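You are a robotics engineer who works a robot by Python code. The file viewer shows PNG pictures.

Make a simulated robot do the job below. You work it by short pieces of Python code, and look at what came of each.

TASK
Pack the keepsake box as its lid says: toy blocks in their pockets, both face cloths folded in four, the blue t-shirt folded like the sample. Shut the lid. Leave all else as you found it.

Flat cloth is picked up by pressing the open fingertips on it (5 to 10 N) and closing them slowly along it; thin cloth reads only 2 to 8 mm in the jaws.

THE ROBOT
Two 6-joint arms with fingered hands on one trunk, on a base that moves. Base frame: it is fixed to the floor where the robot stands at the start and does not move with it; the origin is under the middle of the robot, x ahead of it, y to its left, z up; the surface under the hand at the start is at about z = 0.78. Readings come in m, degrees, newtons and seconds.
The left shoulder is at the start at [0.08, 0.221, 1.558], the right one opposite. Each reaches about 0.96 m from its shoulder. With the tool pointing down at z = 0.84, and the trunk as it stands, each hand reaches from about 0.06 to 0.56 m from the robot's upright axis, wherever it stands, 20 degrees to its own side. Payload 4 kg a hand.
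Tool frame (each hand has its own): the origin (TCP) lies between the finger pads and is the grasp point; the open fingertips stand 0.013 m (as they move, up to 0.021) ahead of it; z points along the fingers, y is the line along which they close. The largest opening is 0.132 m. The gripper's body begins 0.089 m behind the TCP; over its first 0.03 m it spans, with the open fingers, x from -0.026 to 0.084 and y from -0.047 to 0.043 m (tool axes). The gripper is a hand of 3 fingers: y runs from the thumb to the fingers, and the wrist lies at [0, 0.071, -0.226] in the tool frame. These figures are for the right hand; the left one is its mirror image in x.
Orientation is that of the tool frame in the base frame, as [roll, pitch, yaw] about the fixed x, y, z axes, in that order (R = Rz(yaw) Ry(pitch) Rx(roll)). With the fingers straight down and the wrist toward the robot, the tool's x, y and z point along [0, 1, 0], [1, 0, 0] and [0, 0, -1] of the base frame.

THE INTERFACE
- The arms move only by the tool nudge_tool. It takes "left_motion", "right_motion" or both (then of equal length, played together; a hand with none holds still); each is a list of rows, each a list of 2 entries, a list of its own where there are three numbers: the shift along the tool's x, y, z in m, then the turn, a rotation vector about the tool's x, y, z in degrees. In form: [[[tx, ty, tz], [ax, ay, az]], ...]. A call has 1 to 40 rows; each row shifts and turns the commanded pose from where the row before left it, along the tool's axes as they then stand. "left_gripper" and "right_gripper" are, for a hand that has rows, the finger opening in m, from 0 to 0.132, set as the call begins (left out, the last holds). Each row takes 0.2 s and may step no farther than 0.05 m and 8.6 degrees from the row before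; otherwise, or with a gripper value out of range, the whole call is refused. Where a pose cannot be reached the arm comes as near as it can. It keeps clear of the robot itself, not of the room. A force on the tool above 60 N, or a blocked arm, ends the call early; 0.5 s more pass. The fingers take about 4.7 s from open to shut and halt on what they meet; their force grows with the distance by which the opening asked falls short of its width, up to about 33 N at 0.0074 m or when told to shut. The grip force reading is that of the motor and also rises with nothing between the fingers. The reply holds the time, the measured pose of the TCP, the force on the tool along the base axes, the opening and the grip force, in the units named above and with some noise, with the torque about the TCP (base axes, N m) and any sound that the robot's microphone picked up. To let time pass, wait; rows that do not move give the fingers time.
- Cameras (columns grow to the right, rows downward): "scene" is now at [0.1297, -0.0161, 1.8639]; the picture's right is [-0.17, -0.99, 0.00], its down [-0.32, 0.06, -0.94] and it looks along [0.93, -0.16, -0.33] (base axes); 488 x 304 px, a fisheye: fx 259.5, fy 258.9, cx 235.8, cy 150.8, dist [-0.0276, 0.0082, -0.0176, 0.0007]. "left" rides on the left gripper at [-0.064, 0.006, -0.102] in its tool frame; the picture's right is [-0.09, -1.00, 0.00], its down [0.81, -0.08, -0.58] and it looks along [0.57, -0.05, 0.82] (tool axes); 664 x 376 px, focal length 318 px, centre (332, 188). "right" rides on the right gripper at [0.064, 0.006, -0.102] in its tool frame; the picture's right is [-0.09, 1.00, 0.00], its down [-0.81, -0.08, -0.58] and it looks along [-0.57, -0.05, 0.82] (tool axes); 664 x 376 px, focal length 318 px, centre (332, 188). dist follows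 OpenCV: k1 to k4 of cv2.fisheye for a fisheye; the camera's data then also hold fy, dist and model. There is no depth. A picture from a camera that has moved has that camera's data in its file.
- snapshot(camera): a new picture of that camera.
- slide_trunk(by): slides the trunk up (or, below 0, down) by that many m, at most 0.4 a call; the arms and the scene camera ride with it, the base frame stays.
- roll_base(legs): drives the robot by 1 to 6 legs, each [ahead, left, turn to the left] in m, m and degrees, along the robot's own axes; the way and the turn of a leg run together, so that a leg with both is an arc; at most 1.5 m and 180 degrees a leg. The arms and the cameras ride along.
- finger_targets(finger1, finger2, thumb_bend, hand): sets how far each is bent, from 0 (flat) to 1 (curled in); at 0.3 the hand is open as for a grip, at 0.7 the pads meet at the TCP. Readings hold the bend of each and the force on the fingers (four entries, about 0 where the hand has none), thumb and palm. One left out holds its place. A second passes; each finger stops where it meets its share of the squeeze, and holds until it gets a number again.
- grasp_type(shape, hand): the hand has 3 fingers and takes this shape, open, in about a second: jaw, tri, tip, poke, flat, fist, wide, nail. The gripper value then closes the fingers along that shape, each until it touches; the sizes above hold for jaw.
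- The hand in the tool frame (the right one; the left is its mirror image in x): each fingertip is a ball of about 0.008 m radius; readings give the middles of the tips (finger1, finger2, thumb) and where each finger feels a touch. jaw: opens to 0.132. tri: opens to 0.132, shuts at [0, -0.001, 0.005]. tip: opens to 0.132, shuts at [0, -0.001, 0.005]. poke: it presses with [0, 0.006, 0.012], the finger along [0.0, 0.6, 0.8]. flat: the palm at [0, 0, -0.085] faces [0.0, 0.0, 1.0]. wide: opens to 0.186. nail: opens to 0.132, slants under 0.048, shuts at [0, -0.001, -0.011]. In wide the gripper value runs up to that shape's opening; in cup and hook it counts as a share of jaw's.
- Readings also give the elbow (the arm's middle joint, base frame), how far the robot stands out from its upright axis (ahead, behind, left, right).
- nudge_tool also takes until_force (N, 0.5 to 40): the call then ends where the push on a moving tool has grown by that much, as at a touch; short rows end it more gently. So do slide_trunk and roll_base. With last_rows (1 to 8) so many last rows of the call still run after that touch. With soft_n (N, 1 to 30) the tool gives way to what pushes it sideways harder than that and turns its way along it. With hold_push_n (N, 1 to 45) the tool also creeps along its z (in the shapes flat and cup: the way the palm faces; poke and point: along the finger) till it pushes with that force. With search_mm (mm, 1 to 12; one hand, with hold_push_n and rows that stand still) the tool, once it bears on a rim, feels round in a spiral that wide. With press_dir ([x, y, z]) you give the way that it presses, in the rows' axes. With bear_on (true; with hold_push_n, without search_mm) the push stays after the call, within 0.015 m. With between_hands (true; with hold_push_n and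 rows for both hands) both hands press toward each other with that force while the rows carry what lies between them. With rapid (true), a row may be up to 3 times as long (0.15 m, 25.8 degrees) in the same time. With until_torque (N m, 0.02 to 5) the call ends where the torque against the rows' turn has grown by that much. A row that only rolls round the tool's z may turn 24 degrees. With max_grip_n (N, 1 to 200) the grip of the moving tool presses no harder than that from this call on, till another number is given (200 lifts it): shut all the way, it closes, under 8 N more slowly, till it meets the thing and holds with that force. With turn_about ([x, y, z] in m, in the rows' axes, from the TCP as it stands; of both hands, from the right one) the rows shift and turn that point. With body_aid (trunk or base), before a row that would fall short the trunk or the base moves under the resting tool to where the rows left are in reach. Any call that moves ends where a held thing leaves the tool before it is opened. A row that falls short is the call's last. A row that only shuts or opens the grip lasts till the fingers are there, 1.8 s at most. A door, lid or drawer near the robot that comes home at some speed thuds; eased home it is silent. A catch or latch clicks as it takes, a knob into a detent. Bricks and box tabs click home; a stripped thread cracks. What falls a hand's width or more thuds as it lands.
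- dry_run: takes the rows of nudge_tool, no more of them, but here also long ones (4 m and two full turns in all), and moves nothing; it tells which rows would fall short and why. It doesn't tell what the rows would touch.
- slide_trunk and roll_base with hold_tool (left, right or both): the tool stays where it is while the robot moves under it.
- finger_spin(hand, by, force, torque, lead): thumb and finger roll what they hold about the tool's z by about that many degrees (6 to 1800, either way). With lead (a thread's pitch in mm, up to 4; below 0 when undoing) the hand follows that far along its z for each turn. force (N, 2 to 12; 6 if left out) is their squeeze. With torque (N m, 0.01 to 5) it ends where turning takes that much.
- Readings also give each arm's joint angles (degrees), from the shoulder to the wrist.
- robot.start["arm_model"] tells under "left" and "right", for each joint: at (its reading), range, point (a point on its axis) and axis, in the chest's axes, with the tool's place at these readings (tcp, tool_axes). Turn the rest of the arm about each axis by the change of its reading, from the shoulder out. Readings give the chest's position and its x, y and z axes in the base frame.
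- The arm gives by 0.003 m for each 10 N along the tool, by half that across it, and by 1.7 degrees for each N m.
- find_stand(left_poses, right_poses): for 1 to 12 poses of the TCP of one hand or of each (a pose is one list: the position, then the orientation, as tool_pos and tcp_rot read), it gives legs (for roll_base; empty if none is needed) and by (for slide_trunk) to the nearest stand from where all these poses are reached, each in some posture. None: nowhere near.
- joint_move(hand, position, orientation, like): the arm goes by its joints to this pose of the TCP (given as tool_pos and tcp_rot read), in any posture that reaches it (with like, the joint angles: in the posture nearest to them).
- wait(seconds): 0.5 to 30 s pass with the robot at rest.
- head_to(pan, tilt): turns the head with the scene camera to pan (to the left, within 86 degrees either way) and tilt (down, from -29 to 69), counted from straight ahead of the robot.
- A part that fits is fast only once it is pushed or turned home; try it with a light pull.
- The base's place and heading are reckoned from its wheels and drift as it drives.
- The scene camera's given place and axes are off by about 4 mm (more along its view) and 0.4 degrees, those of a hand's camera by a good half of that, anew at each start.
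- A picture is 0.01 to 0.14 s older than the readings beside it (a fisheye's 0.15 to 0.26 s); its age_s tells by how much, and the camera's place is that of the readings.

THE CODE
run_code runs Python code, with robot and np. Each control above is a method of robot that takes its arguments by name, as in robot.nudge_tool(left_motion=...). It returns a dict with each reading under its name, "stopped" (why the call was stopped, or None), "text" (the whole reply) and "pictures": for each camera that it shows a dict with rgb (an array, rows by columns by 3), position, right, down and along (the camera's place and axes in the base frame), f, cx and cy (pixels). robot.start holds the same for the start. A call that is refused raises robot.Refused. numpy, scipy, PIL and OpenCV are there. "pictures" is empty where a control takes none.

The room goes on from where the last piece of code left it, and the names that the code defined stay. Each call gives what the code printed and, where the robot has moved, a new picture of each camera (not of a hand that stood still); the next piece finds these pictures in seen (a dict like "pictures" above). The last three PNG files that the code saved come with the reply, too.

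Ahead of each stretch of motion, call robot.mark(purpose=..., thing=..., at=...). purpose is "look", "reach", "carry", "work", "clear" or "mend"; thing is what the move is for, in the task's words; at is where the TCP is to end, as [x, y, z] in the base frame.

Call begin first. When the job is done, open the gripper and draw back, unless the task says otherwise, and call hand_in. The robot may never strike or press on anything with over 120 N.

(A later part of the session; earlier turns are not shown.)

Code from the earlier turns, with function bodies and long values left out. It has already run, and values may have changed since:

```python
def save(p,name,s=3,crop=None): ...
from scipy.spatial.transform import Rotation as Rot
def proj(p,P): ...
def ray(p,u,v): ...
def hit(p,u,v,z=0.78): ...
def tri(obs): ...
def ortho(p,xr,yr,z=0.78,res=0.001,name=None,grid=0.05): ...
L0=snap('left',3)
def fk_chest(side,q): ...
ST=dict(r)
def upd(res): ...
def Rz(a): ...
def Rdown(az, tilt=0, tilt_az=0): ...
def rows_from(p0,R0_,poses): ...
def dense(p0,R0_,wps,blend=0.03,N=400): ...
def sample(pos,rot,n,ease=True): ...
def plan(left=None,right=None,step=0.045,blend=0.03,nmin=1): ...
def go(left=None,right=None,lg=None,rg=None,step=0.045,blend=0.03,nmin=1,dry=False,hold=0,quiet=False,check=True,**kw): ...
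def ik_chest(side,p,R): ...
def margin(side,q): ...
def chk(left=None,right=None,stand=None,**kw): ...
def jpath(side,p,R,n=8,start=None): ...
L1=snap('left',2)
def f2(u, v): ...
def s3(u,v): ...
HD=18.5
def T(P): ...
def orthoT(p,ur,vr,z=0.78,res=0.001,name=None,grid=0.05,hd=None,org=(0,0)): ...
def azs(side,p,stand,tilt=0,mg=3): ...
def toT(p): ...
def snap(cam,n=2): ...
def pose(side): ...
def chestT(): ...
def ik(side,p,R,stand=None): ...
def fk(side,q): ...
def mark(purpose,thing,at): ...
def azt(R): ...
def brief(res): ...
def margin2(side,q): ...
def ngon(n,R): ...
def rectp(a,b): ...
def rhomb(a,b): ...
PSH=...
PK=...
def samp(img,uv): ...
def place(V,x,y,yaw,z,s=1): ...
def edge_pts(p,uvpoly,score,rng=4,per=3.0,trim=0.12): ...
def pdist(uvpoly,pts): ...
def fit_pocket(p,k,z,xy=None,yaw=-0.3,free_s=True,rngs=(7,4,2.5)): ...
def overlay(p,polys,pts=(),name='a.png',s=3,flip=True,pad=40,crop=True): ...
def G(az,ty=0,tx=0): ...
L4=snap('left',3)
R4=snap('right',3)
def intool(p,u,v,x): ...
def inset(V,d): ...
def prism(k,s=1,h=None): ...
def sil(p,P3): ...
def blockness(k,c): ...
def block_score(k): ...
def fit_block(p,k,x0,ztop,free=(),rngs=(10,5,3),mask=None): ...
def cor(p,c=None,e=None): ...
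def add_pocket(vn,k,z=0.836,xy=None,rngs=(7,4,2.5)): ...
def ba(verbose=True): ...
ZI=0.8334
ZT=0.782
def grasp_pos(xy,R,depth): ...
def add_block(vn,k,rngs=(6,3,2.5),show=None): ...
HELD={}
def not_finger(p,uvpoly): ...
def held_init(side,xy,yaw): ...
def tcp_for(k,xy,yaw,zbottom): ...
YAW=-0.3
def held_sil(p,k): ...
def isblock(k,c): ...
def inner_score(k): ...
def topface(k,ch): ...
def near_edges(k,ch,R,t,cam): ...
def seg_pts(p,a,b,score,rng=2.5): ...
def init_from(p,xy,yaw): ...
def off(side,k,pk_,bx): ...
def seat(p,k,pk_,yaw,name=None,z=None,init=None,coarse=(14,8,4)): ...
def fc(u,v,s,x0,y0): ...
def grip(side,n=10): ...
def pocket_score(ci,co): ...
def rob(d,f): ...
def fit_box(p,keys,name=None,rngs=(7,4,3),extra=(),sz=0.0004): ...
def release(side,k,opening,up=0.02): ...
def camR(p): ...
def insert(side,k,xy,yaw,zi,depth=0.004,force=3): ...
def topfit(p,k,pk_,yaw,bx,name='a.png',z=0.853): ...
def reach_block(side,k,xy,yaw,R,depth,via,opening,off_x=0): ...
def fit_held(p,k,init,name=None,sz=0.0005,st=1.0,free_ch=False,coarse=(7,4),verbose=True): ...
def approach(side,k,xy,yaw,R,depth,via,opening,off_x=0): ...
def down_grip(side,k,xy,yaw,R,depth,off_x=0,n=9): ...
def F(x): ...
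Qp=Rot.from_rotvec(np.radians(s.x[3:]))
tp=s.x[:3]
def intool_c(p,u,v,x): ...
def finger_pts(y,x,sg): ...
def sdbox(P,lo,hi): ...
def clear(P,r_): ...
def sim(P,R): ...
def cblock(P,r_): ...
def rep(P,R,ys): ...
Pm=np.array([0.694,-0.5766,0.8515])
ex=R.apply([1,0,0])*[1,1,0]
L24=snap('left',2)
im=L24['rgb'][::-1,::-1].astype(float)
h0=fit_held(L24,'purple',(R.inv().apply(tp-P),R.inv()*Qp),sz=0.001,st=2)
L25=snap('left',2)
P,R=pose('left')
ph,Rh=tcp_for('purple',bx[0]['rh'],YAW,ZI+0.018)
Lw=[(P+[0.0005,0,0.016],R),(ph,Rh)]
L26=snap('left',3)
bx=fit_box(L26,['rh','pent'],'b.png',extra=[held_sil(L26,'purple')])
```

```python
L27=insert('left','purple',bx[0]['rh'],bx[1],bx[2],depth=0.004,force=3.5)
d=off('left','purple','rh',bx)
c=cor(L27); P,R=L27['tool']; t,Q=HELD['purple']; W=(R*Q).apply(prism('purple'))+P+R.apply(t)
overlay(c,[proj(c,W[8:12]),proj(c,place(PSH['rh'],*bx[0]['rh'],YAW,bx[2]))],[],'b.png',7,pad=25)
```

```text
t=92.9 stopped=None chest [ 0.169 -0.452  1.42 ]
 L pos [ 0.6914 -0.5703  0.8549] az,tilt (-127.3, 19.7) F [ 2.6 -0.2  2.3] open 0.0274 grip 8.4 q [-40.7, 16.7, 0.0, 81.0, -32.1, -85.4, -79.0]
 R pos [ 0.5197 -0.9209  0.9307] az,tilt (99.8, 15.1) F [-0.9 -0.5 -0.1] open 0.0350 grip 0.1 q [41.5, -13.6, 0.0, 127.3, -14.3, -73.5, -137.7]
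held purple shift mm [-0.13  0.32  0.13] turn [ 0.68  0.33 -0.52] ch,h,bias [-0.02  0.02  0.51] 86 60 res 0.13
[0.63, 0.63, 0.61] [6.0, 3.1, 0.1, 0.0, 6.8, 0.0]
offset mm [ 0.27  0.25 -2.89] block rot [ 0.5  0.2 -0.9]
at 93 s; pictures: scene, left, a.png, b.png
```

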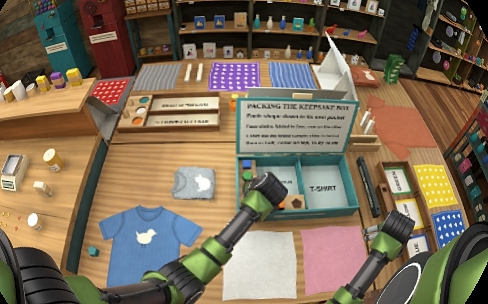

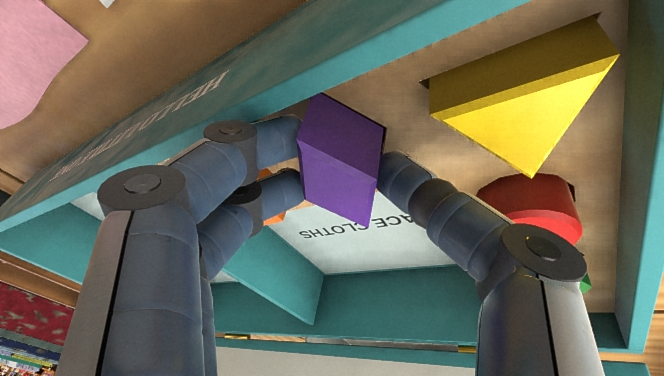

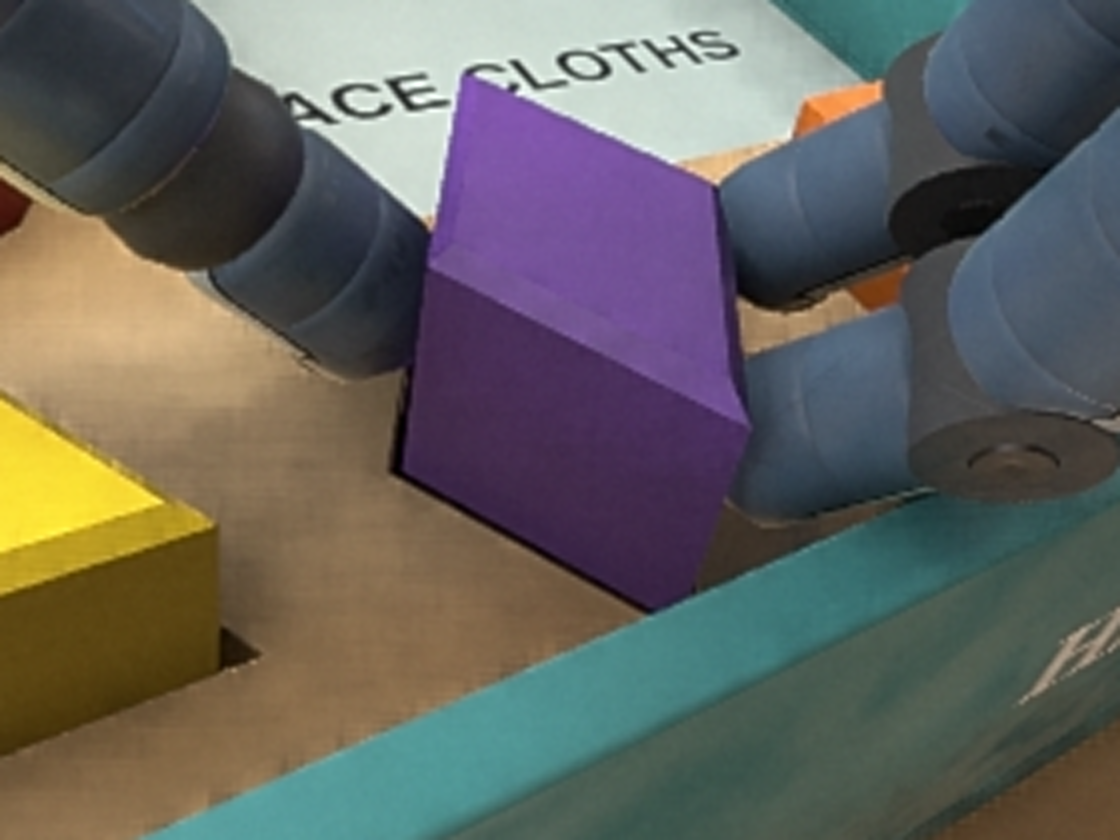

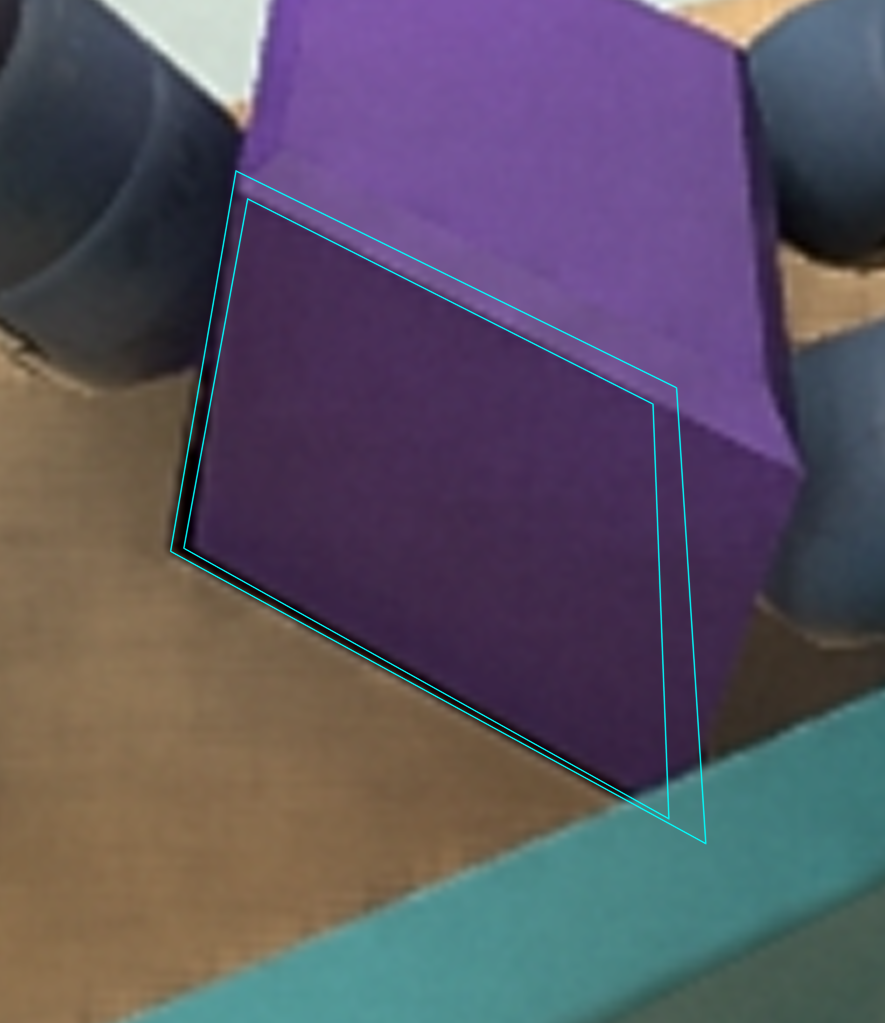

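```python
release('left','purple',0.034,up=0.025)
L28=snap('left',2); topfit(L28,'purple','rh',0,bx,'b.png')
```

```text
t=94.7 stopped=None chest [ 0.169 -0.452  1.42 ]
 L pos [ 0.6911 -0.5702  0.8787] az,tilt (-127.5, 19.6) F [ 0.2 -0.1  0. ] open 0.0348 grip 0.0 q [-40.8, 16.9, 0.0, 84.7, -32.0, -88.8, -81.2]
 R pos [ 0.5196 -0.9208  0.9306] az,tilt (99.8, 15.1) F [-0.9 -0.8  0. ] open 0.0350 grip 0.1 q [41.5, -13.6, 0.0, 127.3, -14.3, -73.5, -137.7]
at 95 s; pictures: scene, left, b.png
```

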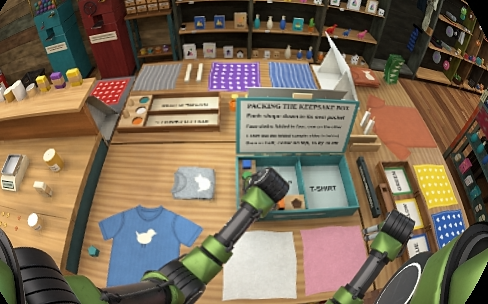

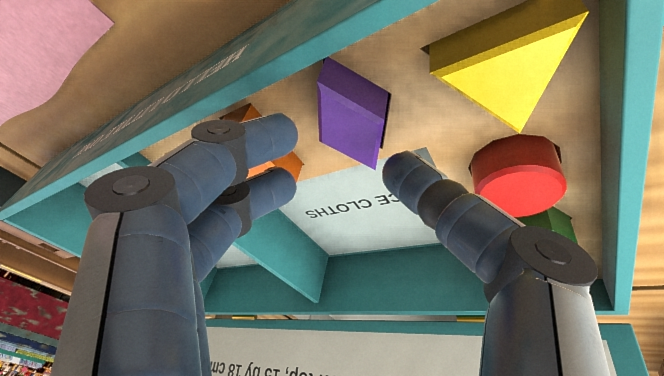

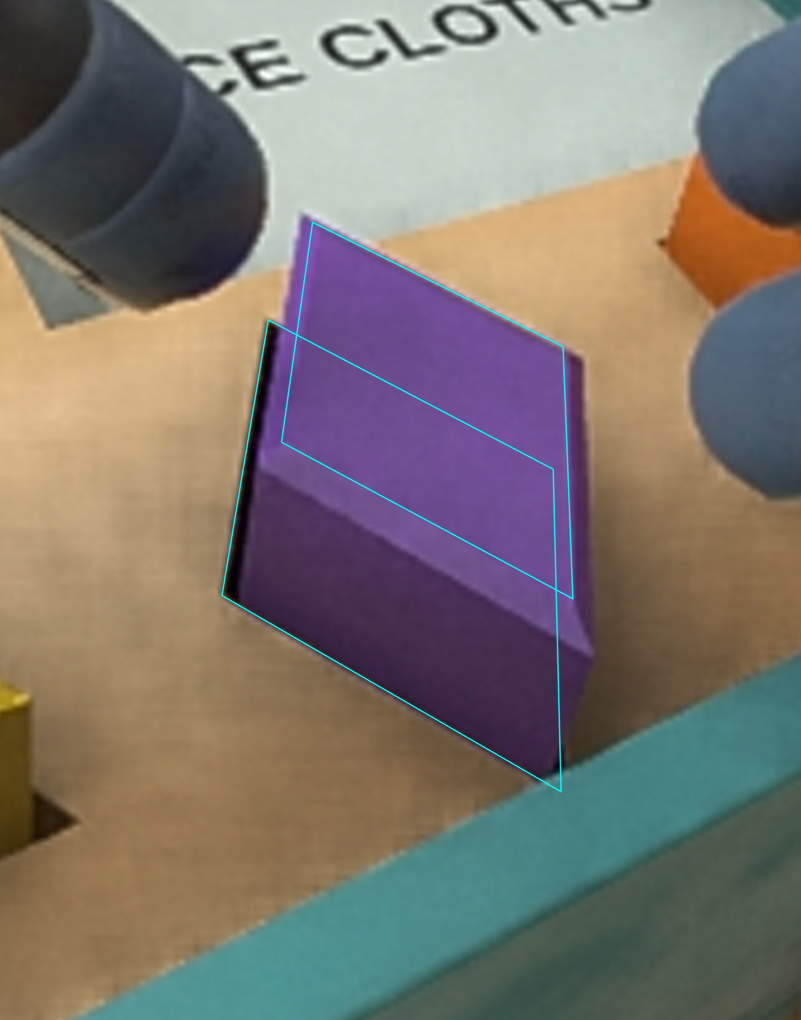

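```python
L0t=toT(L0); L0t['side']='left'; L0t['tool']=(Rz(-HD).apply([0.6002,0.2207,0.9418]),Rz(-HD)*Rot.from_euler('xyz',[179.9,0.1,89.9],degrees=True))
for k,xy0,y0 in (('teal',(0.492,0.070),14),('green',(0.869,0.003),-8)):
    t,Q=fit_held(L0t,k,init_from(L0t,xy0,y0),'a.png' if k=='teal' else None,sz=1e-4,st=0.1,coarse=(10,6,3))
    P,R=L0t['tool']; print(k,(P+R.apply(t)).round(4),(R*Q).as_euler('xyz',degrees=True).round(1))
c=cor(L0t)
print('table/counter line',[hit(c,u/2,v/2,ZT).round(3) for u,v in((330,443),(1228,273))])
c4=cor(L4); print([hit(c4,*f2(u,v),ZT).round(3) for u,v in((86,750),(300,380))])
L1t=toT(L1); L1t['side']='left'; L1t['tool']=(Rz(-HD).apply([0.473,0.2696,1.091]),Rz(-HD)*Rot.from_euler('xyz',[180,-14.8,0.1],degrees=True))
print('counter top edge',tri([(c,929/2,537/2),(cor(L1t),*f2(542,678))]),tri([(c,346/2,624/2),(cor(L1t),*f2(516,362))]))
```

```text
held teal shift mm [ 1.93 -1.99 -0.  ] turn [ 0.    0.   -3.16] ch,h,bias [-0.01 -0.02  0.03] 66 49 res 0.09
teal [0.4939 0.068  0.8135] [ 0.   0.  10.8]
held green shift mm [ 3.58 -1.35 -0.  ] turn [0.   0.01 0.53] ch,h,bias [ 0.04 -0.01  0.08] 57 44 res 0.13
green [0.8726 0.0016 0.8135] [ 0.   0.  -7.5]
table/counter line [array([0.858, 0.137, 0.782]), array([0.407, 0.139, 0.782])]
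[array([0.848, 0.139, 0.782]), array([0.982, 0.141, 0.782])]
counter top edge (array([0.57824232, 0.14146783, 0.89859371]), [0.0006228441449571055, 0.0006228441449573625]) (array([0.79679754, 0.14021281, 0.89922206]), [0.0006993812083242802, 0.0006993812083243507])
at 95 s; pictures: a.png
```

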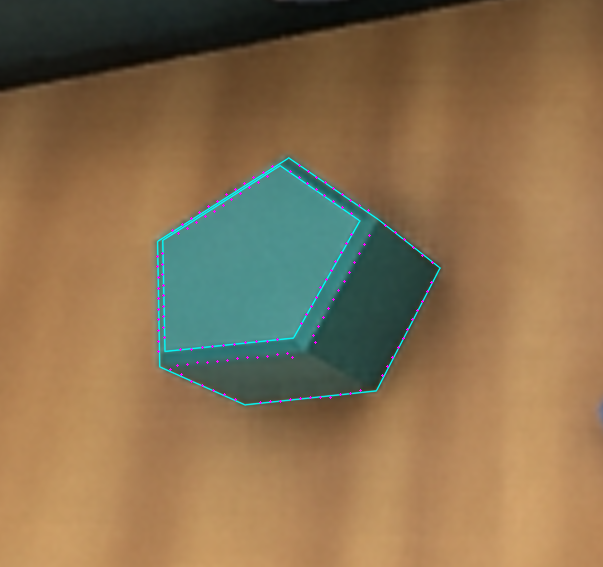

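```python
P,R=pose('left')
xy,yaw=approach('left','teal',(0.494,0.070),10.6,G(-61.4,8),0.0068,[(P+[-0.005,0.04,0.018],G(-125,18)),([0.60,-0.20,0.895],G(-105,15))],0.052,0)
print(xy,yaw)
```

```text
left margins [25, 22, 21, 20, 21, 21, 23, 25, 25, 24, 24, 24, 25, 27, 27, 26, 29, 31] end [  43.   -7.    0.  106.  -37.  -83. -101.]
t=99.8 stopped=None chest [ 0.168 -0.45   1.42 ]
 L pos [0.4923 0.0692 0.8412] az,tilt (-61.4, 7.9) F [-0.5  0.2 -0.4] open 0.0509 grip 0.1 q [43.0, -7.4, 0.0, 107.4, -37.2, -83.3, -101.7]
 R pos [ 0.5196 -0.9198  0.9312] az,tilt (99.8, 15.0) F [-0.6 -0.6  0. ] open 0.0350 grip 0.1 q [41.4, -13.5, 0.0, 127.2, -14.4, -73.6, -137.6]
held teal shift mm [1.21 0.34 0.01] turn [-0.  -0.   0.2] ch,h,bias [-0.07 -0.02  0.22] 96 74 res 0.1
[0.49521388 0.07033576] 10.800375917386727
at 100 s; pictures: scene, left, a.png
```

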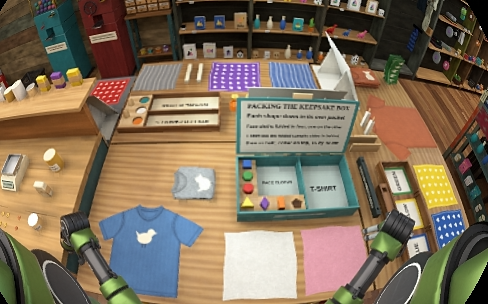

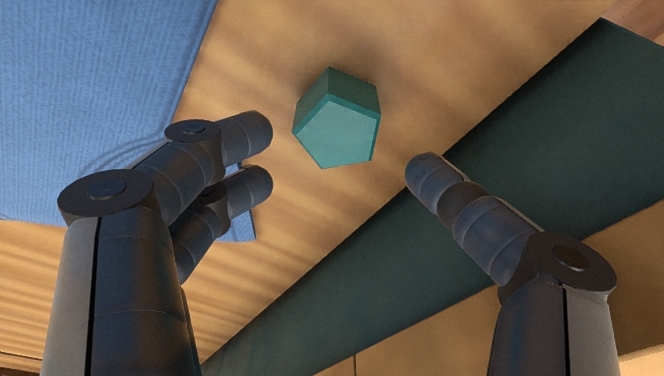

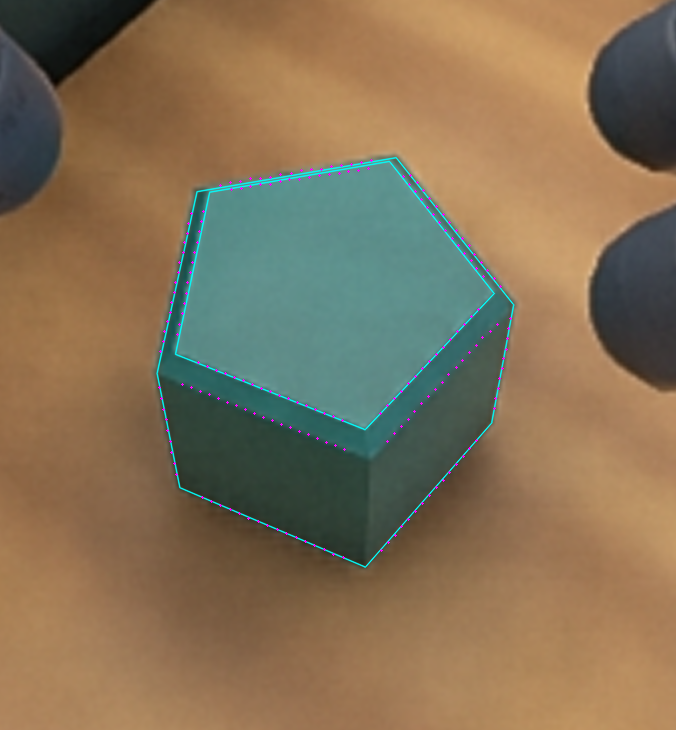

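```python
S5=snap('scene',10)
h0=down_grip('left','teal',xy,yaw,G(-61.2,8),0.0068,0,n=8)
P,R=pose('left')
ph,Rh=tcp_for('teal',np.array(PK['pent'])+[-0.001,0.001],-72+YAW,ZI+0.03); print(ph,azt(Rh))
Lw=[(P+[0,-0.012,0.05],R),([0.58,-0.22,0.90],G(-120,12)),([0.68,-0.60,0.903],Rh),(ph+[0,0.01,0.008],Rh),(ph,Rh)]
chk(Lw); go(Lw,dry=True);
```

```text
held teal shift mm [-0.03  0.05  0.01] turn [-0.    0.02  0.  ] ch,h,bias [-0.03  0.    0.35] 115 83 res 0.12
in tool [ 1.1  0.2 -2. ]
t=102.4 stopped=None chest [ 0.169 -0.45   1.42 ]
 L pos [0.4942 0.0701 0.8111] az,tilt (-61.4, 7.9) F [-0.  -0.7  0.4] open 0.0276 grip 7.7 q [42.9, -7.2, 0.0, 102.2, -37.7, -79.4, -98.5]
 R pos [ 0.5196 -0.9197  0.9312] az,tilt (99.8, 15.0) F [-1.2 -0.7 -0.1] open 0.0350 grip 0.2 q [41.4, -13.5, 0.0, 127.2, -14.4, -73.6, -137.6]
[3.9, 3.5, 0.0, 0.1, 7.3, 0.0] [[-0.0117, 0.022, 0.0066], [0.0124, 0.024, 0.0054], [0.0, -0.0217, 0.0041]] [[-0.0083, 0.0168, 0.0057], [0.0071, 0.0188, 0.0047], [-0.0001, -0.0148, 0.0048]]
held teal shift mm [ 1.43 -1.66  0.36] turn [0.68 0.04 0.37] ch,h,bias [-0.09 -0.04  0.45] 78 83 res 0.17
[ 0.69341557 -0.69090148  0.89241572] (-144.9, 7.6)
left margins [32, 28, 29, 27, 25, 23, 22, 21, 21, 22, 25, 25, 23, 22, 22, 22, 23, 26, 27, 30, 32] end [-51.  38.   0.  53. -39. -83. -88.]
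21 rows: every row is in reach
left fingertips at the last pose, as now bent (base frame): [[0.858, -0.445, 0.885], [0.876, -0.46, 0.889], [0.893, -0.416, 0.888]]
at 102 s; pictures: scene, left, a.png
```

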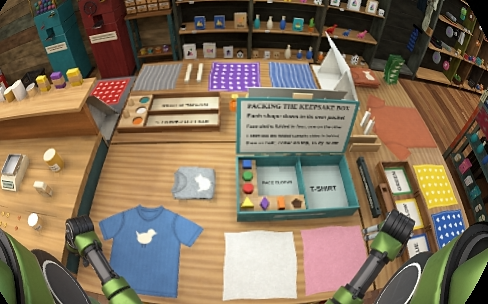

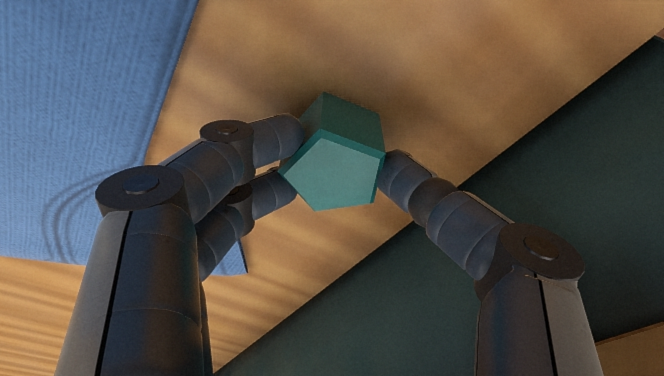

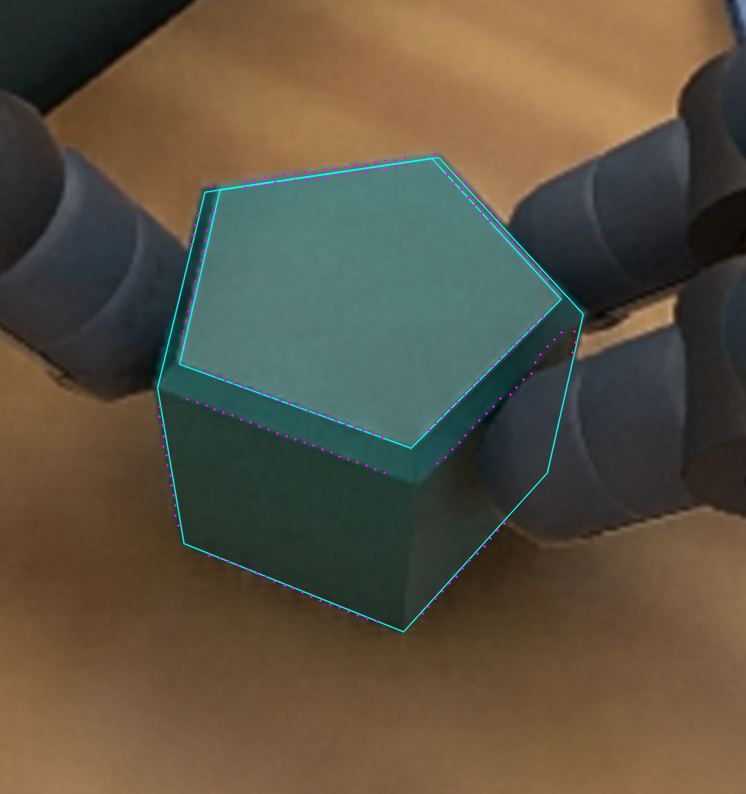

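```python
mark("carry","teal pentagon block",ph)
go(Lw,hold=1)
L29=snap('left',3)
HELD['teal']=fit_held(L29,'teal',HELD['teal'],sz=0.0004,st=1.5,name='a.png')
bx=fit_box(L29,['pent'],'b.png',extra=[held_sil(L29,'teal')]); off('left','teal','pent',bx)
```

```text
t=107.9 stopped=None chest [ 0.169 -0.453  1.42 ]
 L pos [ 0.6973 -0.691   0.8919] az,tilt (-144.7, 7.5) F [0.4 0.2 0.7] open 0.0283 grip 8.0 q [-51.0, 37.7, 0.0, 53.8, -39.6, -83.5, -88.1]
 R pos [ 0.5196 -0.9208  0.9306] az,tilt (99.8, 15.1) F [-0.7 -0.7 -0.1] open 0.0350 grip 0.1 q [41.4, -13.7, 0.0, 127.4, -14.4, -73.6, -137.6]
held teal shift mm [-0.82  1.77  0.84] turn [-0.1  -0.27 -0.28] ch,h,bias [-0.11  0.07  0.29] 73 85 res 0.17
box shift mm [-1.11  1.65  0.2 ] yaw 0.0 {'pent': 51} res 0.14
offset mm [ 3.41  1.15 30.11] block rot [  0.5   0.  -72.4]
at 108 s; pictures: scene, left, a.png, b.png
```

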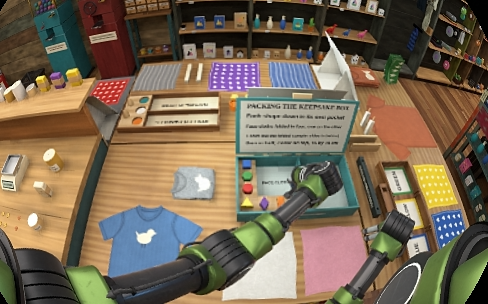

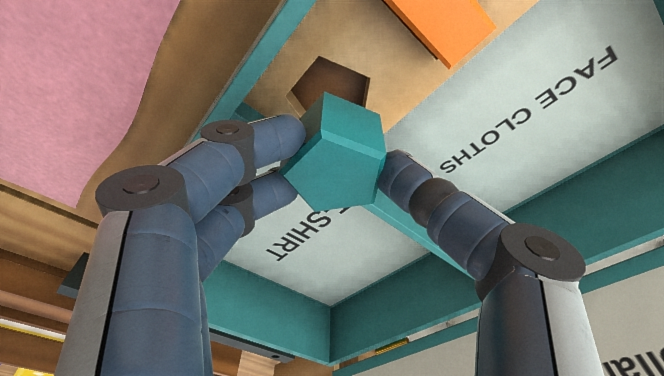

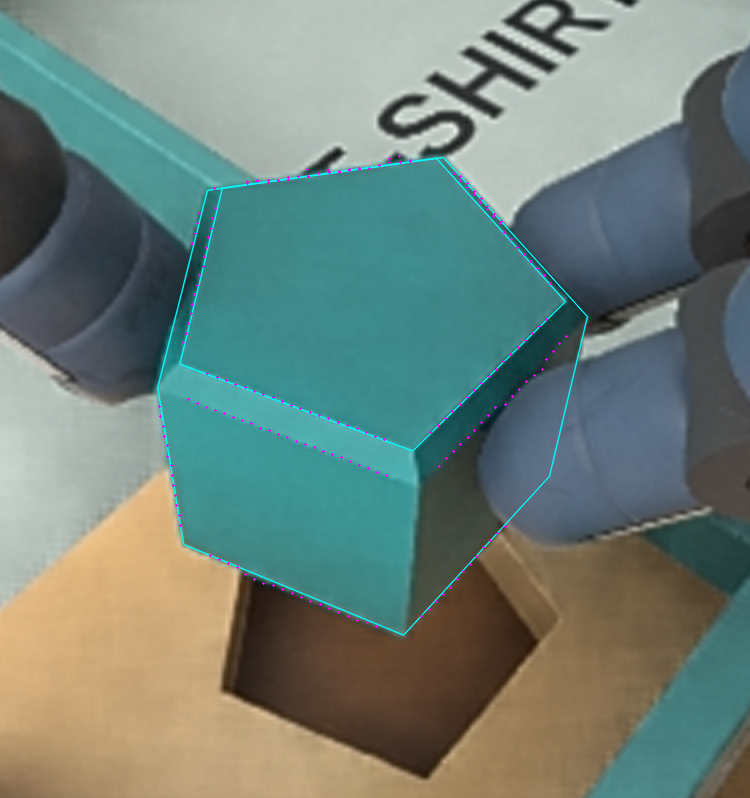

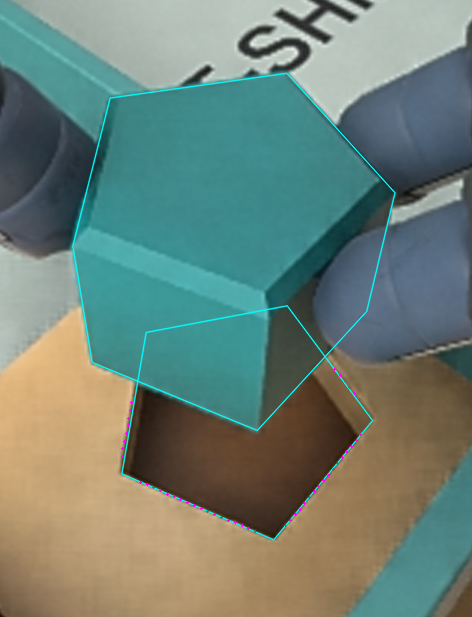

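```python
L30=insert('left','teal',bx[0]['pent'],-72+bx[1],bx[2],depth=0.0035,force=3.5)
d=off('left','teal','pent',bx)
```

```text
t=109.8 stopped=None chest [ 0.169 -0.453  1.42 ]
 L pos [ 0.6941 -0.6917  0.8589] az,tilt (-144.7, 7.5) F [-0.  -0.1 -0.2] open 0.0283 grip 7.6 q [-51.1, 38.6, 0.0, 46.7, -39.5, -79.0, -84.3]
 R pos [ 0.5196 -0.9208  0.9307] az,tilt (99.8, 15.1) F [-0.7 -0.7  0. ] open 0.0350 grip 0.0 q [41.4, -13.7, 0.0, 127.4, -14.4, -73.6, -137.6]
held teal shift mm [-0.27  0.52  0.89] turn [-0.02 -0.02 -0.08] ch,h,bias [-0.05  0.05  0.07] 56 86 res 0.13
[0.62, 0.61, 0.62] [5.3, 3.3, 0.0, 0.0, 8.1, 0.0]
offset mm [-0.36  0.78 -1.99] block rot [ -0.2  -0.1 -72.5]
at 110 s; pictures: scene, left, a.png
```

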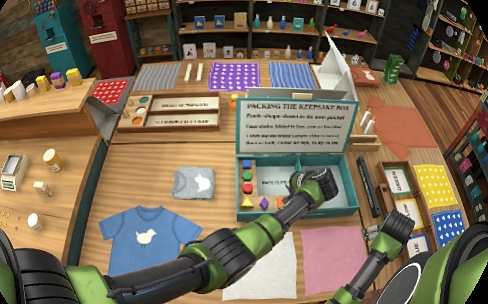

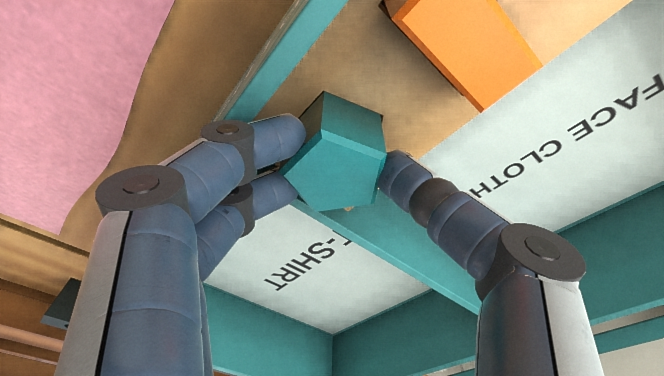

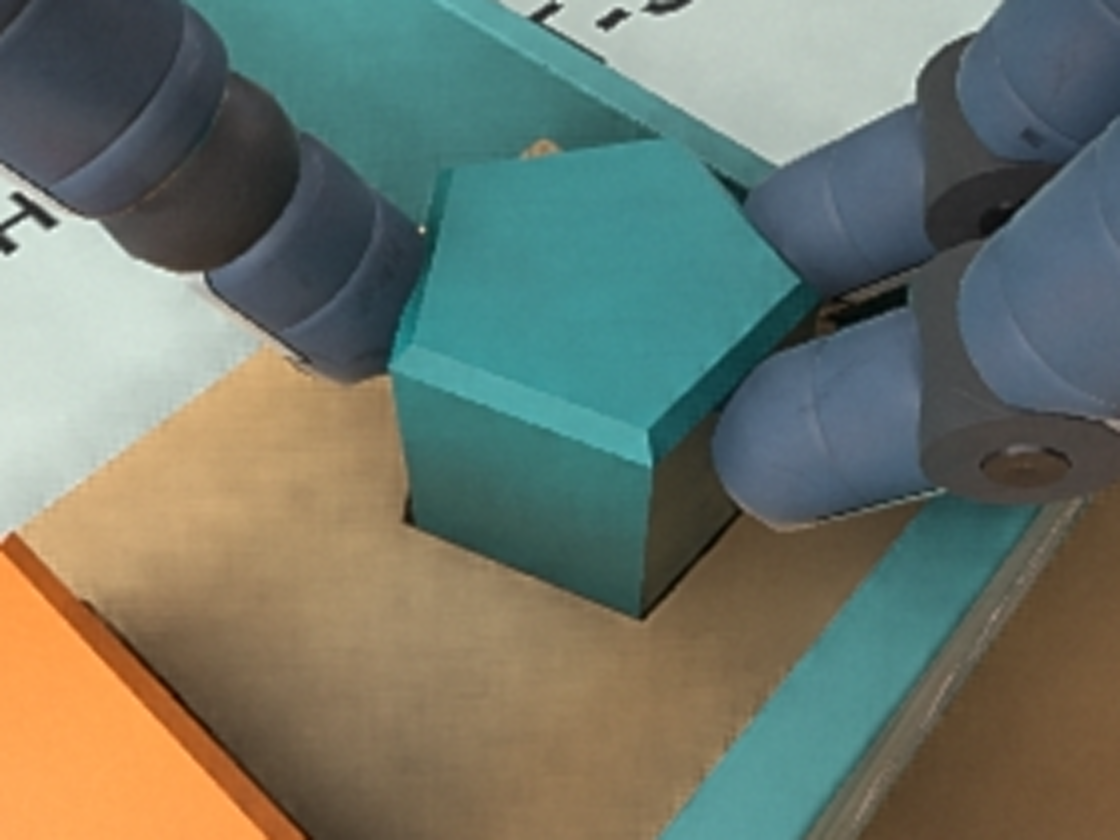

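```python
P,R=pose('left')
res=upd(robot.nudge_tool(left_motion=rows_from(P,R,[(P+[0.0002,-0.0005,-0.001],R),(P+[0.0002,-0.0005,-0.002],R)]),until_force=3.5)); brief(res)
release('left','teal',0.035,up=0.028)
L31=snap('left',2); topfit(L31,'teal','pent',0,bx,'b.png')
ortho(S5,(0.28,1.0),(-1.02,0.2),0.783,name='a.png');
```

```text
t=110.4 stopped=None chest [ 0.169 -0.452  1.42 ]
 L pos [ 0.6944 -0.6919  0.8579] az,tilt (-144.7, 7.5) F [ 0.7 -0.1  1.9] open 0.0283 grip 7.8 q [-51.0, 38.8, 0.0, 46.2, -39.5, -78.7, -84.1]
 R pos [ 0.5196 -0.9208  0.9307] az,tilt (99.8, 15.1) F [-0.7 -0.7  0. ] open 0.0350 grip 0.0 q [41.4, -13.7, 0.0, 127.4, -14.4, -73.6, -137.6]
t=111.7 stopped=None chest [ 0.169 -0.452  1.42 ]
 L pos [ 0.6935 -0.6921  0.8837] az,tilt (-144.7, 7.5) F [ 0.3 -0.5 -0.3] open 0.0338 grip 0.0 q [-51.1, 37.7, 0.0, 52.5, -39.0, -82.8, -87.3]
 R pos [ 0.5196 -0.9208  0.9306] az,tilt (99.8, 15.1) F [-0.4 -0.6 -0.1] open 0.0350 grip 0.0 q [41.4, -13.7, 0.0, 127.4, -14.4, -73.6, -137.6]
at 112 s; pictures: scene, left, b.png, a.png
```

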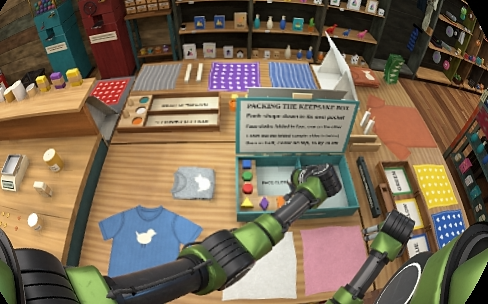

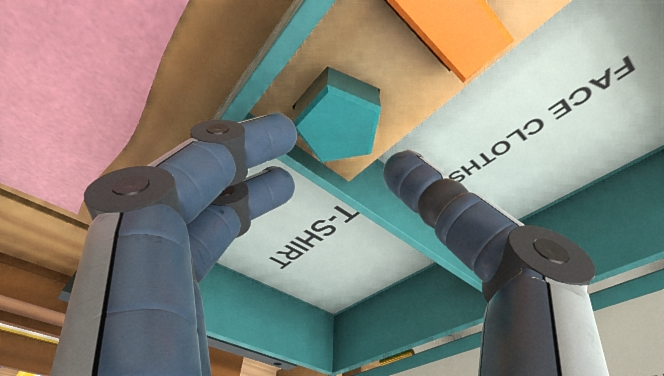

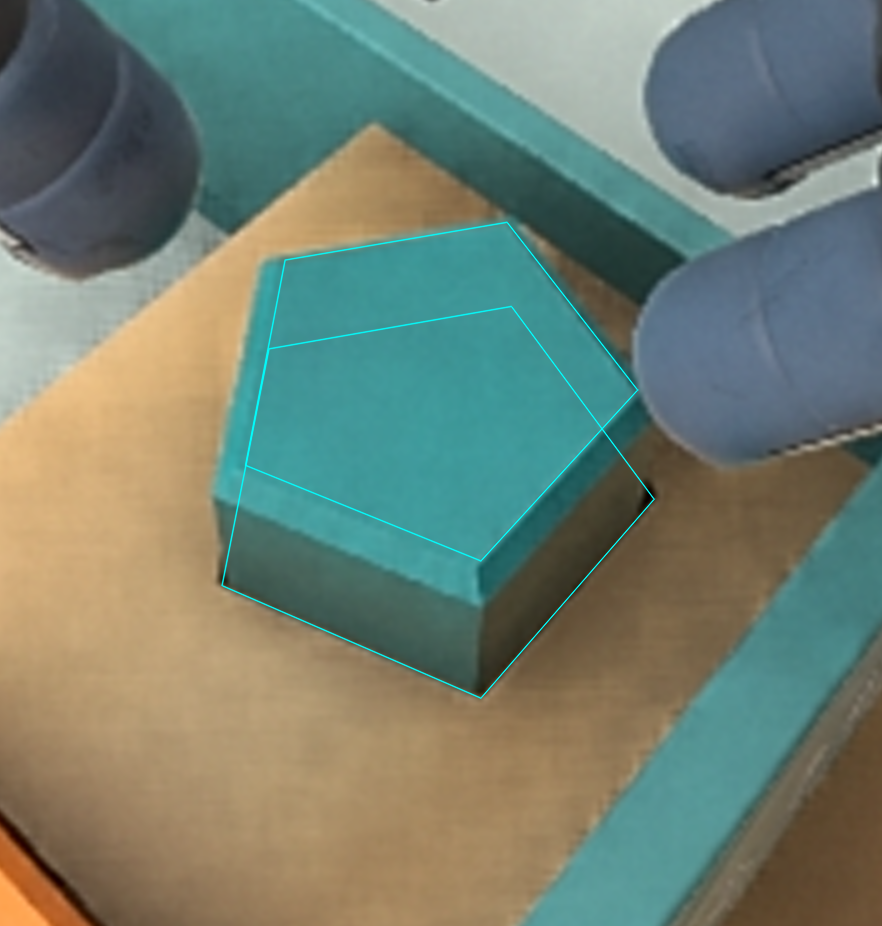

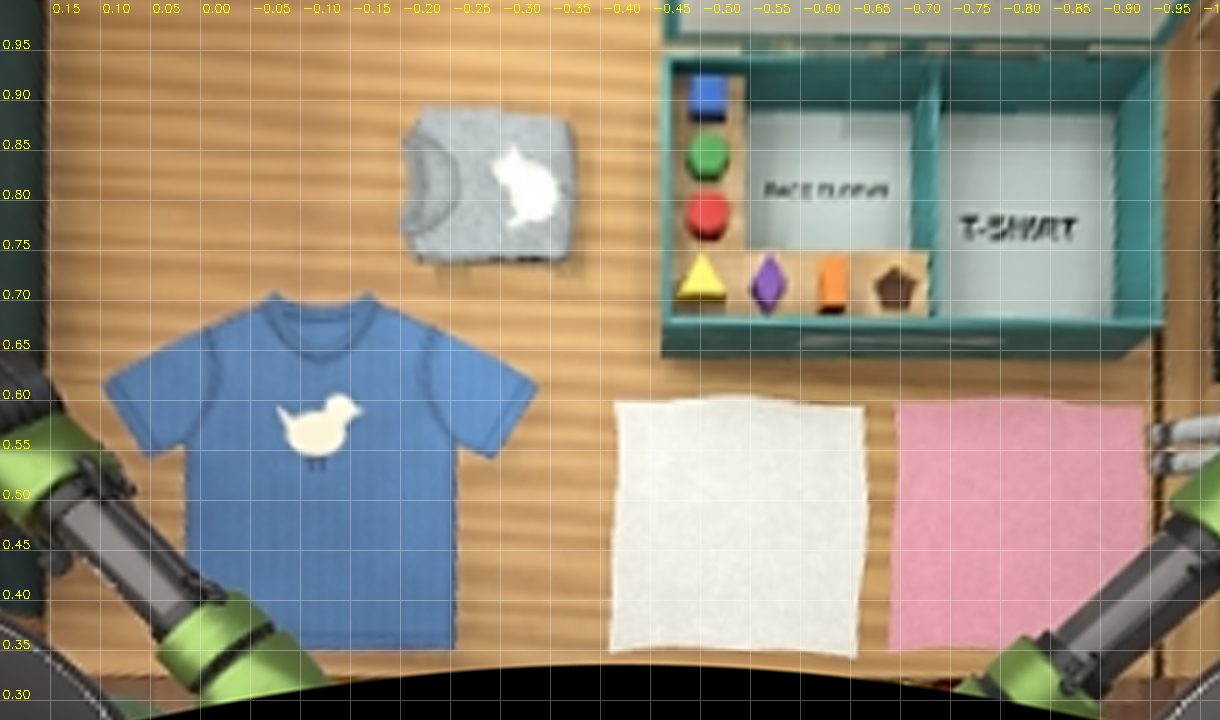

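```python
def blob(p,k,P,r_=7):
    u0,v0=proj(p,P); img=p['rgb'].astype(float); ys,xs=np.mgrid[int(v0)-r_:int(v0)+r_+1,int(u0)-r_:int(u0)+r_+1]
    return u0,v0
# scene camera correction from points known through the hand cameras
c0=cor(R4); print('white FL corner',hit(c0,*f2(1036,380),0.784).round(4),'hem R',hit(c0,*f2(133,594),0.784).round(4),'sleeve',hit(c0,*f2(866,279),0.785).round(4),hit(c0,*f2(680,316),0.785).round(4))
c1=cor(L24); print('white FR',hit(c1,90,89,0.784).round(4),'pink FL',hit(c1,56,128,0.784).round(4))
c2=cor(L26); print('pink FL',hit(c2,109,29,0.784).round(4))
c3=cor(L30); print('pink FR',hit(c3,57,235,0.784).round(4))
ortho(S5,(0.32,0.95),(-0.98,-0.38),0.784,res=0.0006,name='a.png',grid=0.02);
for st in [(0.08,-0.685,-1.1,1.45),(0.06,-0.685,-1.1,1.45),(0.10,-0.685,-1.1,1.48)]:
    print(st)
    for nm,side,p,R in [('wL far','left',(0.58,-0.445,0.795),G(-165)),('wR far','right',(0.58,-0.65,0.795),G(165)),('wL near','left',(0.37,-0.445,0.80),G(-160,0,-20)),('wR near','right',(0.37,-0.65,0.80),G(160,0,-20)),('wL near0','left',(0.37,-0.445,0.80),G(-160,0,0)),('wR near0','right',(0.37,-0.65,0.80),G(160,0,0)),
        ('pL far','left',(0.58,-0.72,0.795),G(-165)),('pR far','right',(0.58,-0.925,0.795),G(165)),('w2','left',(0.41,-0.445,0.795),G(-90)),('w2 mid','left',(0.41,-0.55,0.87),G(-90,0,-15)),('w2 end','left',(0.41,-0.66,0.81),G(-90,0,-25)),('boxL','left',(0.81,-0.64,0.81),G(-150)),('boxR','right',(0.81,-0.64,0.81),G(150)),('boxL90','left',(0.81,-0.64,0.81),G(-90,20))]:
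        q=ik(side,p,R,st); print('  ',nm,int(margin2(side,q)),None if q is None else q.round(0))
print(G(-90,0,-25).apply([0,0,1]))
```

```text
white FL corner [ 0.6058 -0.4269  0.784 ] hem R [ 0.3594 -0.2652  0.784 ] sleeve [ 0.62   -0.3507  0.785 ] [ 0.5494 -0.3053  0.785 ]
white FR [ 0.6022 -0.674   0.784 ] pink FL [ 0.6063 -0.7065  0.784 ]
pink FL [ 0.6045 -0.7054  0.784 ]
pink FR [ 0.5991 -0.9544  0.784 ]
(0.08, -0.685, -1.1, 1.45)
   wL far 11 [   1.   -4.    0.   91.  -12.  -49. -160.]
   wR far 49 [ -38.   12.    0.   72.  -35.  -62. -117.]
   wL near 6 [   7.  -24.    0.  111.   -5.  -68. -165.]
   wR near 32 [ -49.   -6.    0.   96.  -18.  -83. -111.]
   wL near0 23 [  -0.  -35.    0.  115.  -20.  -44. -149.]
   wR near0 31 [-62.  -9.   0.  97. -40. -83. -95.]
   pL far 51 [ -37.   11.    0.   74.  -35.  -63. -117.]
   pR far 12 [  -1.   -3.    0.   90.  -13.  -49. -160.]
   w2 20 [-10. -19.   0. 104. -39. -94. -79.]
   w2 mid 6 [ -19.  -17.    0.  118.  -25. -108.  -75.]
   w2 end 15 [-32. -13.   0. 103. -13. -99. -58.]
   boxL -99 None
   boxR -99 None
   boxL90 -99 None
(0.06, -0.685, -1.1, 1.45)
   wL far 11 [   1.   -1.    0.   88.  -12.  -49. -160.]
   wR far 45 [ -37.   15.    0.   68.  -35.  -60. -118.]
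   wL near 7 [   7.  -21.    0.  109.   -5.  -69. -165.]
   wR near 33 [ -46.   -4.    0.   94.  -18.  -82. -113.]
   wL near0 22 [  -0.  -32.    0.  114.  -19.  -45. -150.]
   wR near0 33 [-59.  -8.   0.  96. -39. -81. -98.]
   pL far 48 [ -35.   14.    0.   70.  -35.  -61. -118.]
   pR far 12 [  -1.    0.    0.   86.  -13.  -49. -160.]
   w2 20 [ -9. -16.   0. 102. -39. -94. -80.]
   w2 mid 6 [ -18.  -14.    0.  115.  -25. -108.  -77.]
   w2 end 16 [-30. -10.   0. 101. -13. -99. -60.]
   boxL -99 None
   boxR -99 None
   boxL90 -99 None
(0.1, -0.685, -1.1, 1.48)
   wL far 13 [   2.   -6.    0.   88.  -13.  -44. -159.]
   wR far 46 [ -40.   11.    0.   69.  -37.  -59. -112.]
   wL near 6 [   8.  -26.    0.  107.   -5.  -62. -165.]
   wR near 36 [ -51.   -7.    0.   92.  -19.  -79. -107.]
   wL near0 27 [  -1.  -37.    0.  111.  -23.  -38. -145.]
   wR near0 33 [-66. -10.   0.  92. -40. -81. -90.]
   pL far 48 [ -38.    9.    0.   70.  -37.  -60. -112.]
   pR far 13 [  -1.   -5.    0.   87.  -14.  -44. -158.]
   w2 24 [-11. -20.   0. 101. -39. -90. -74.]
   w2 mid 11 [ -21.  -20.    0.  115.  -24. -104.  -72.]
   w2 end 20 [-34. -14.   0. 100. -12. -94. -55.]
   boxL -99 None
   boxR -99 None
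   boxL90 -99 None
[ 0.         -0.42261826 -0.90630779]
at 112 s; pictures: a.png
```

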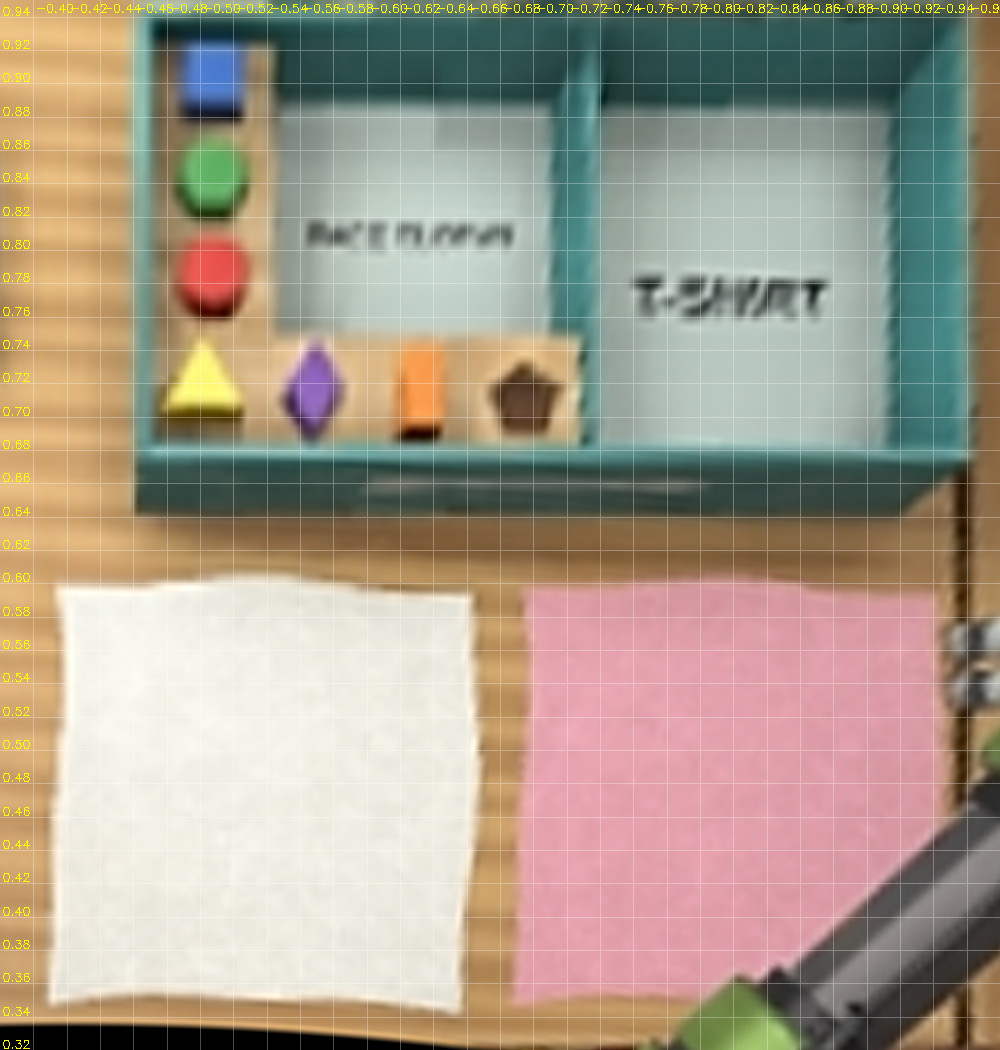

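```python
SOFF=np.array([0.0085,-0.0115,0])
_cor=cor
def cor(p,c=None,e=None):
    if 'side' in p: return _cor(p,c,e)
    q=dict(p); q['position']=p['position']+SOFF; return q
for st in [(0.09,-0.685,-1.1,1.42),(0.11,-0.685,-1.1,1.42)]:
    print(st)
    for nm,side,p,R in [('wL far','left',(0.59,-0.45,0.795),G(-165)),('wR far','right',(0.59,-0.65,0.795),G(165)),('wL top','left',(0.48,-0.45,0.88),G(-165,0,8)),('wR top','right',(0.48,-0.65,0.88),G(165,0,8)),('wL near','left',(0.375,-0.45,0.80),G(-165,0,15)),('wR near','right',(0.375,-0.65,0.80),G(165,0,15)),
        ('pL near','left',(0.375,-0.73,0.80),G(-165,0,15)),('pR near','right',(0.375,-0.93,0.80),G(165,0,15)),('w2','left',(0.42,-0.445,0.795),G(-90)),('w2 mid','left',(0.42,-0.55,0.87),G(-90,0,15)),('w2 end','left',(0.42,-0.66,0.81),G(-90,0,25)),('wc','left',(0.42,-0.55,0.795),G(-90)),('wc up','left',(0.45,-0.55,0.95),G(-110,20)),('boxL','left',(0.81,-0.64,0.81),G(-150,10,-8)),('boxR','right',(0.81,-0.64,0.81),G(150,-10,-8)),('boxL90','left',(0.81,-0.64,0.81),G(-90,25))]:
        q=ik(side,p,R,st); print('  ',nm,int(margin2(side,q)),None if q is None else q.round(0))
```

```text
(0.09, -0.685, -1.1, 1.42)
   wL far 11 [   1.   -5.    0.   97.  -12.  -54. -161.]
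   wR far 48 [ -38.   11.    0.   78.  -34.  -67. -120.]
   wL top 13 [  -2.  -26.    0.  127.  -16.  -55. -158.]
   wR top 31 [ -53.   -3.    0.  107.  -43.  -83. -116.]
   wL near 21 [ -10.  -44.    0.  119.  -45.  -31. -123.]
   wR near 28 [-73. -12.   0. 100. -55. -87. -90.]
   pL near 26 [-73. -11.   0.  99. -55. -89. -89.]
   pR near 22 [  -7.  -43.    0.  119.  -39.  -28. -132.]
   w2 17 [-10. -19.   0. 110. -39. -98. -82.]
   w2 mid -13 [ -39.   -8.    0.  109.  -53. -129.  -74.]
   w2 end -18 [ -54.    9.    0.   75.  -47. -134.  -53.]
   wc 3 [ -31.  -13.    0.  105.  -36. -111.  -66.]
   wc up 11 [ -33.  -22.    0.  136.  -44. -102.  -83.]
   boxL 0 [ -14.   47.    0.   22.  -25.  -43. -116.]
   boxR -99 None
   boxL90 -99 None
(0.11, -0.685, -1.1, 1.42)
   wL far 11 [   1.   -8.    0.  100.  -12.  -54. -161.]
   wR far 46 [ -40.    9.    0.   81.  -34.  -68. -119.]
   wL top 14 [  -2.  -29.    0.  129.  -17.  -54. -158.]
   wR top 29 [ -56.   -5.    0.  109.  -44.  -85. -115.]
   wL near 18 [ -14.  -47.    0.  120.  -50.  -32. -116.]
   wR near 25 [-77. -12.   0. 101. -55. -90. -88.]
   pL near 23 [-77. -12.   0. 100. -55. -91. -87.]
   pR near 19 [  -9.  -46.    0.  120.  -43.  -28. -126.]
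   w2 17 [-11. -22.   0. 112. -39. -98. -80.]
   w2 mid -15 [ -41.  -11.    0.  111.  -52. -130.  -72.]
   w2 end -20 [ -56.    7.    0.   77.  -45. -136.  -51.]
   wc 2 [ -33.  -16.    0.  107.  -35. -112.  -64.]
   wc up 9 [ -36.  -25.    0.  138.  -45. -103.  -80.]
   boxL 16 [ -15.   39.    0.   38.  -22.  -50. -120.]
   boxR -99 None
   boxL90 11 [-24.  39.   0.  34. -48. -77. -42.]
at 112 s; pictures: none, as the robot has not moved
```

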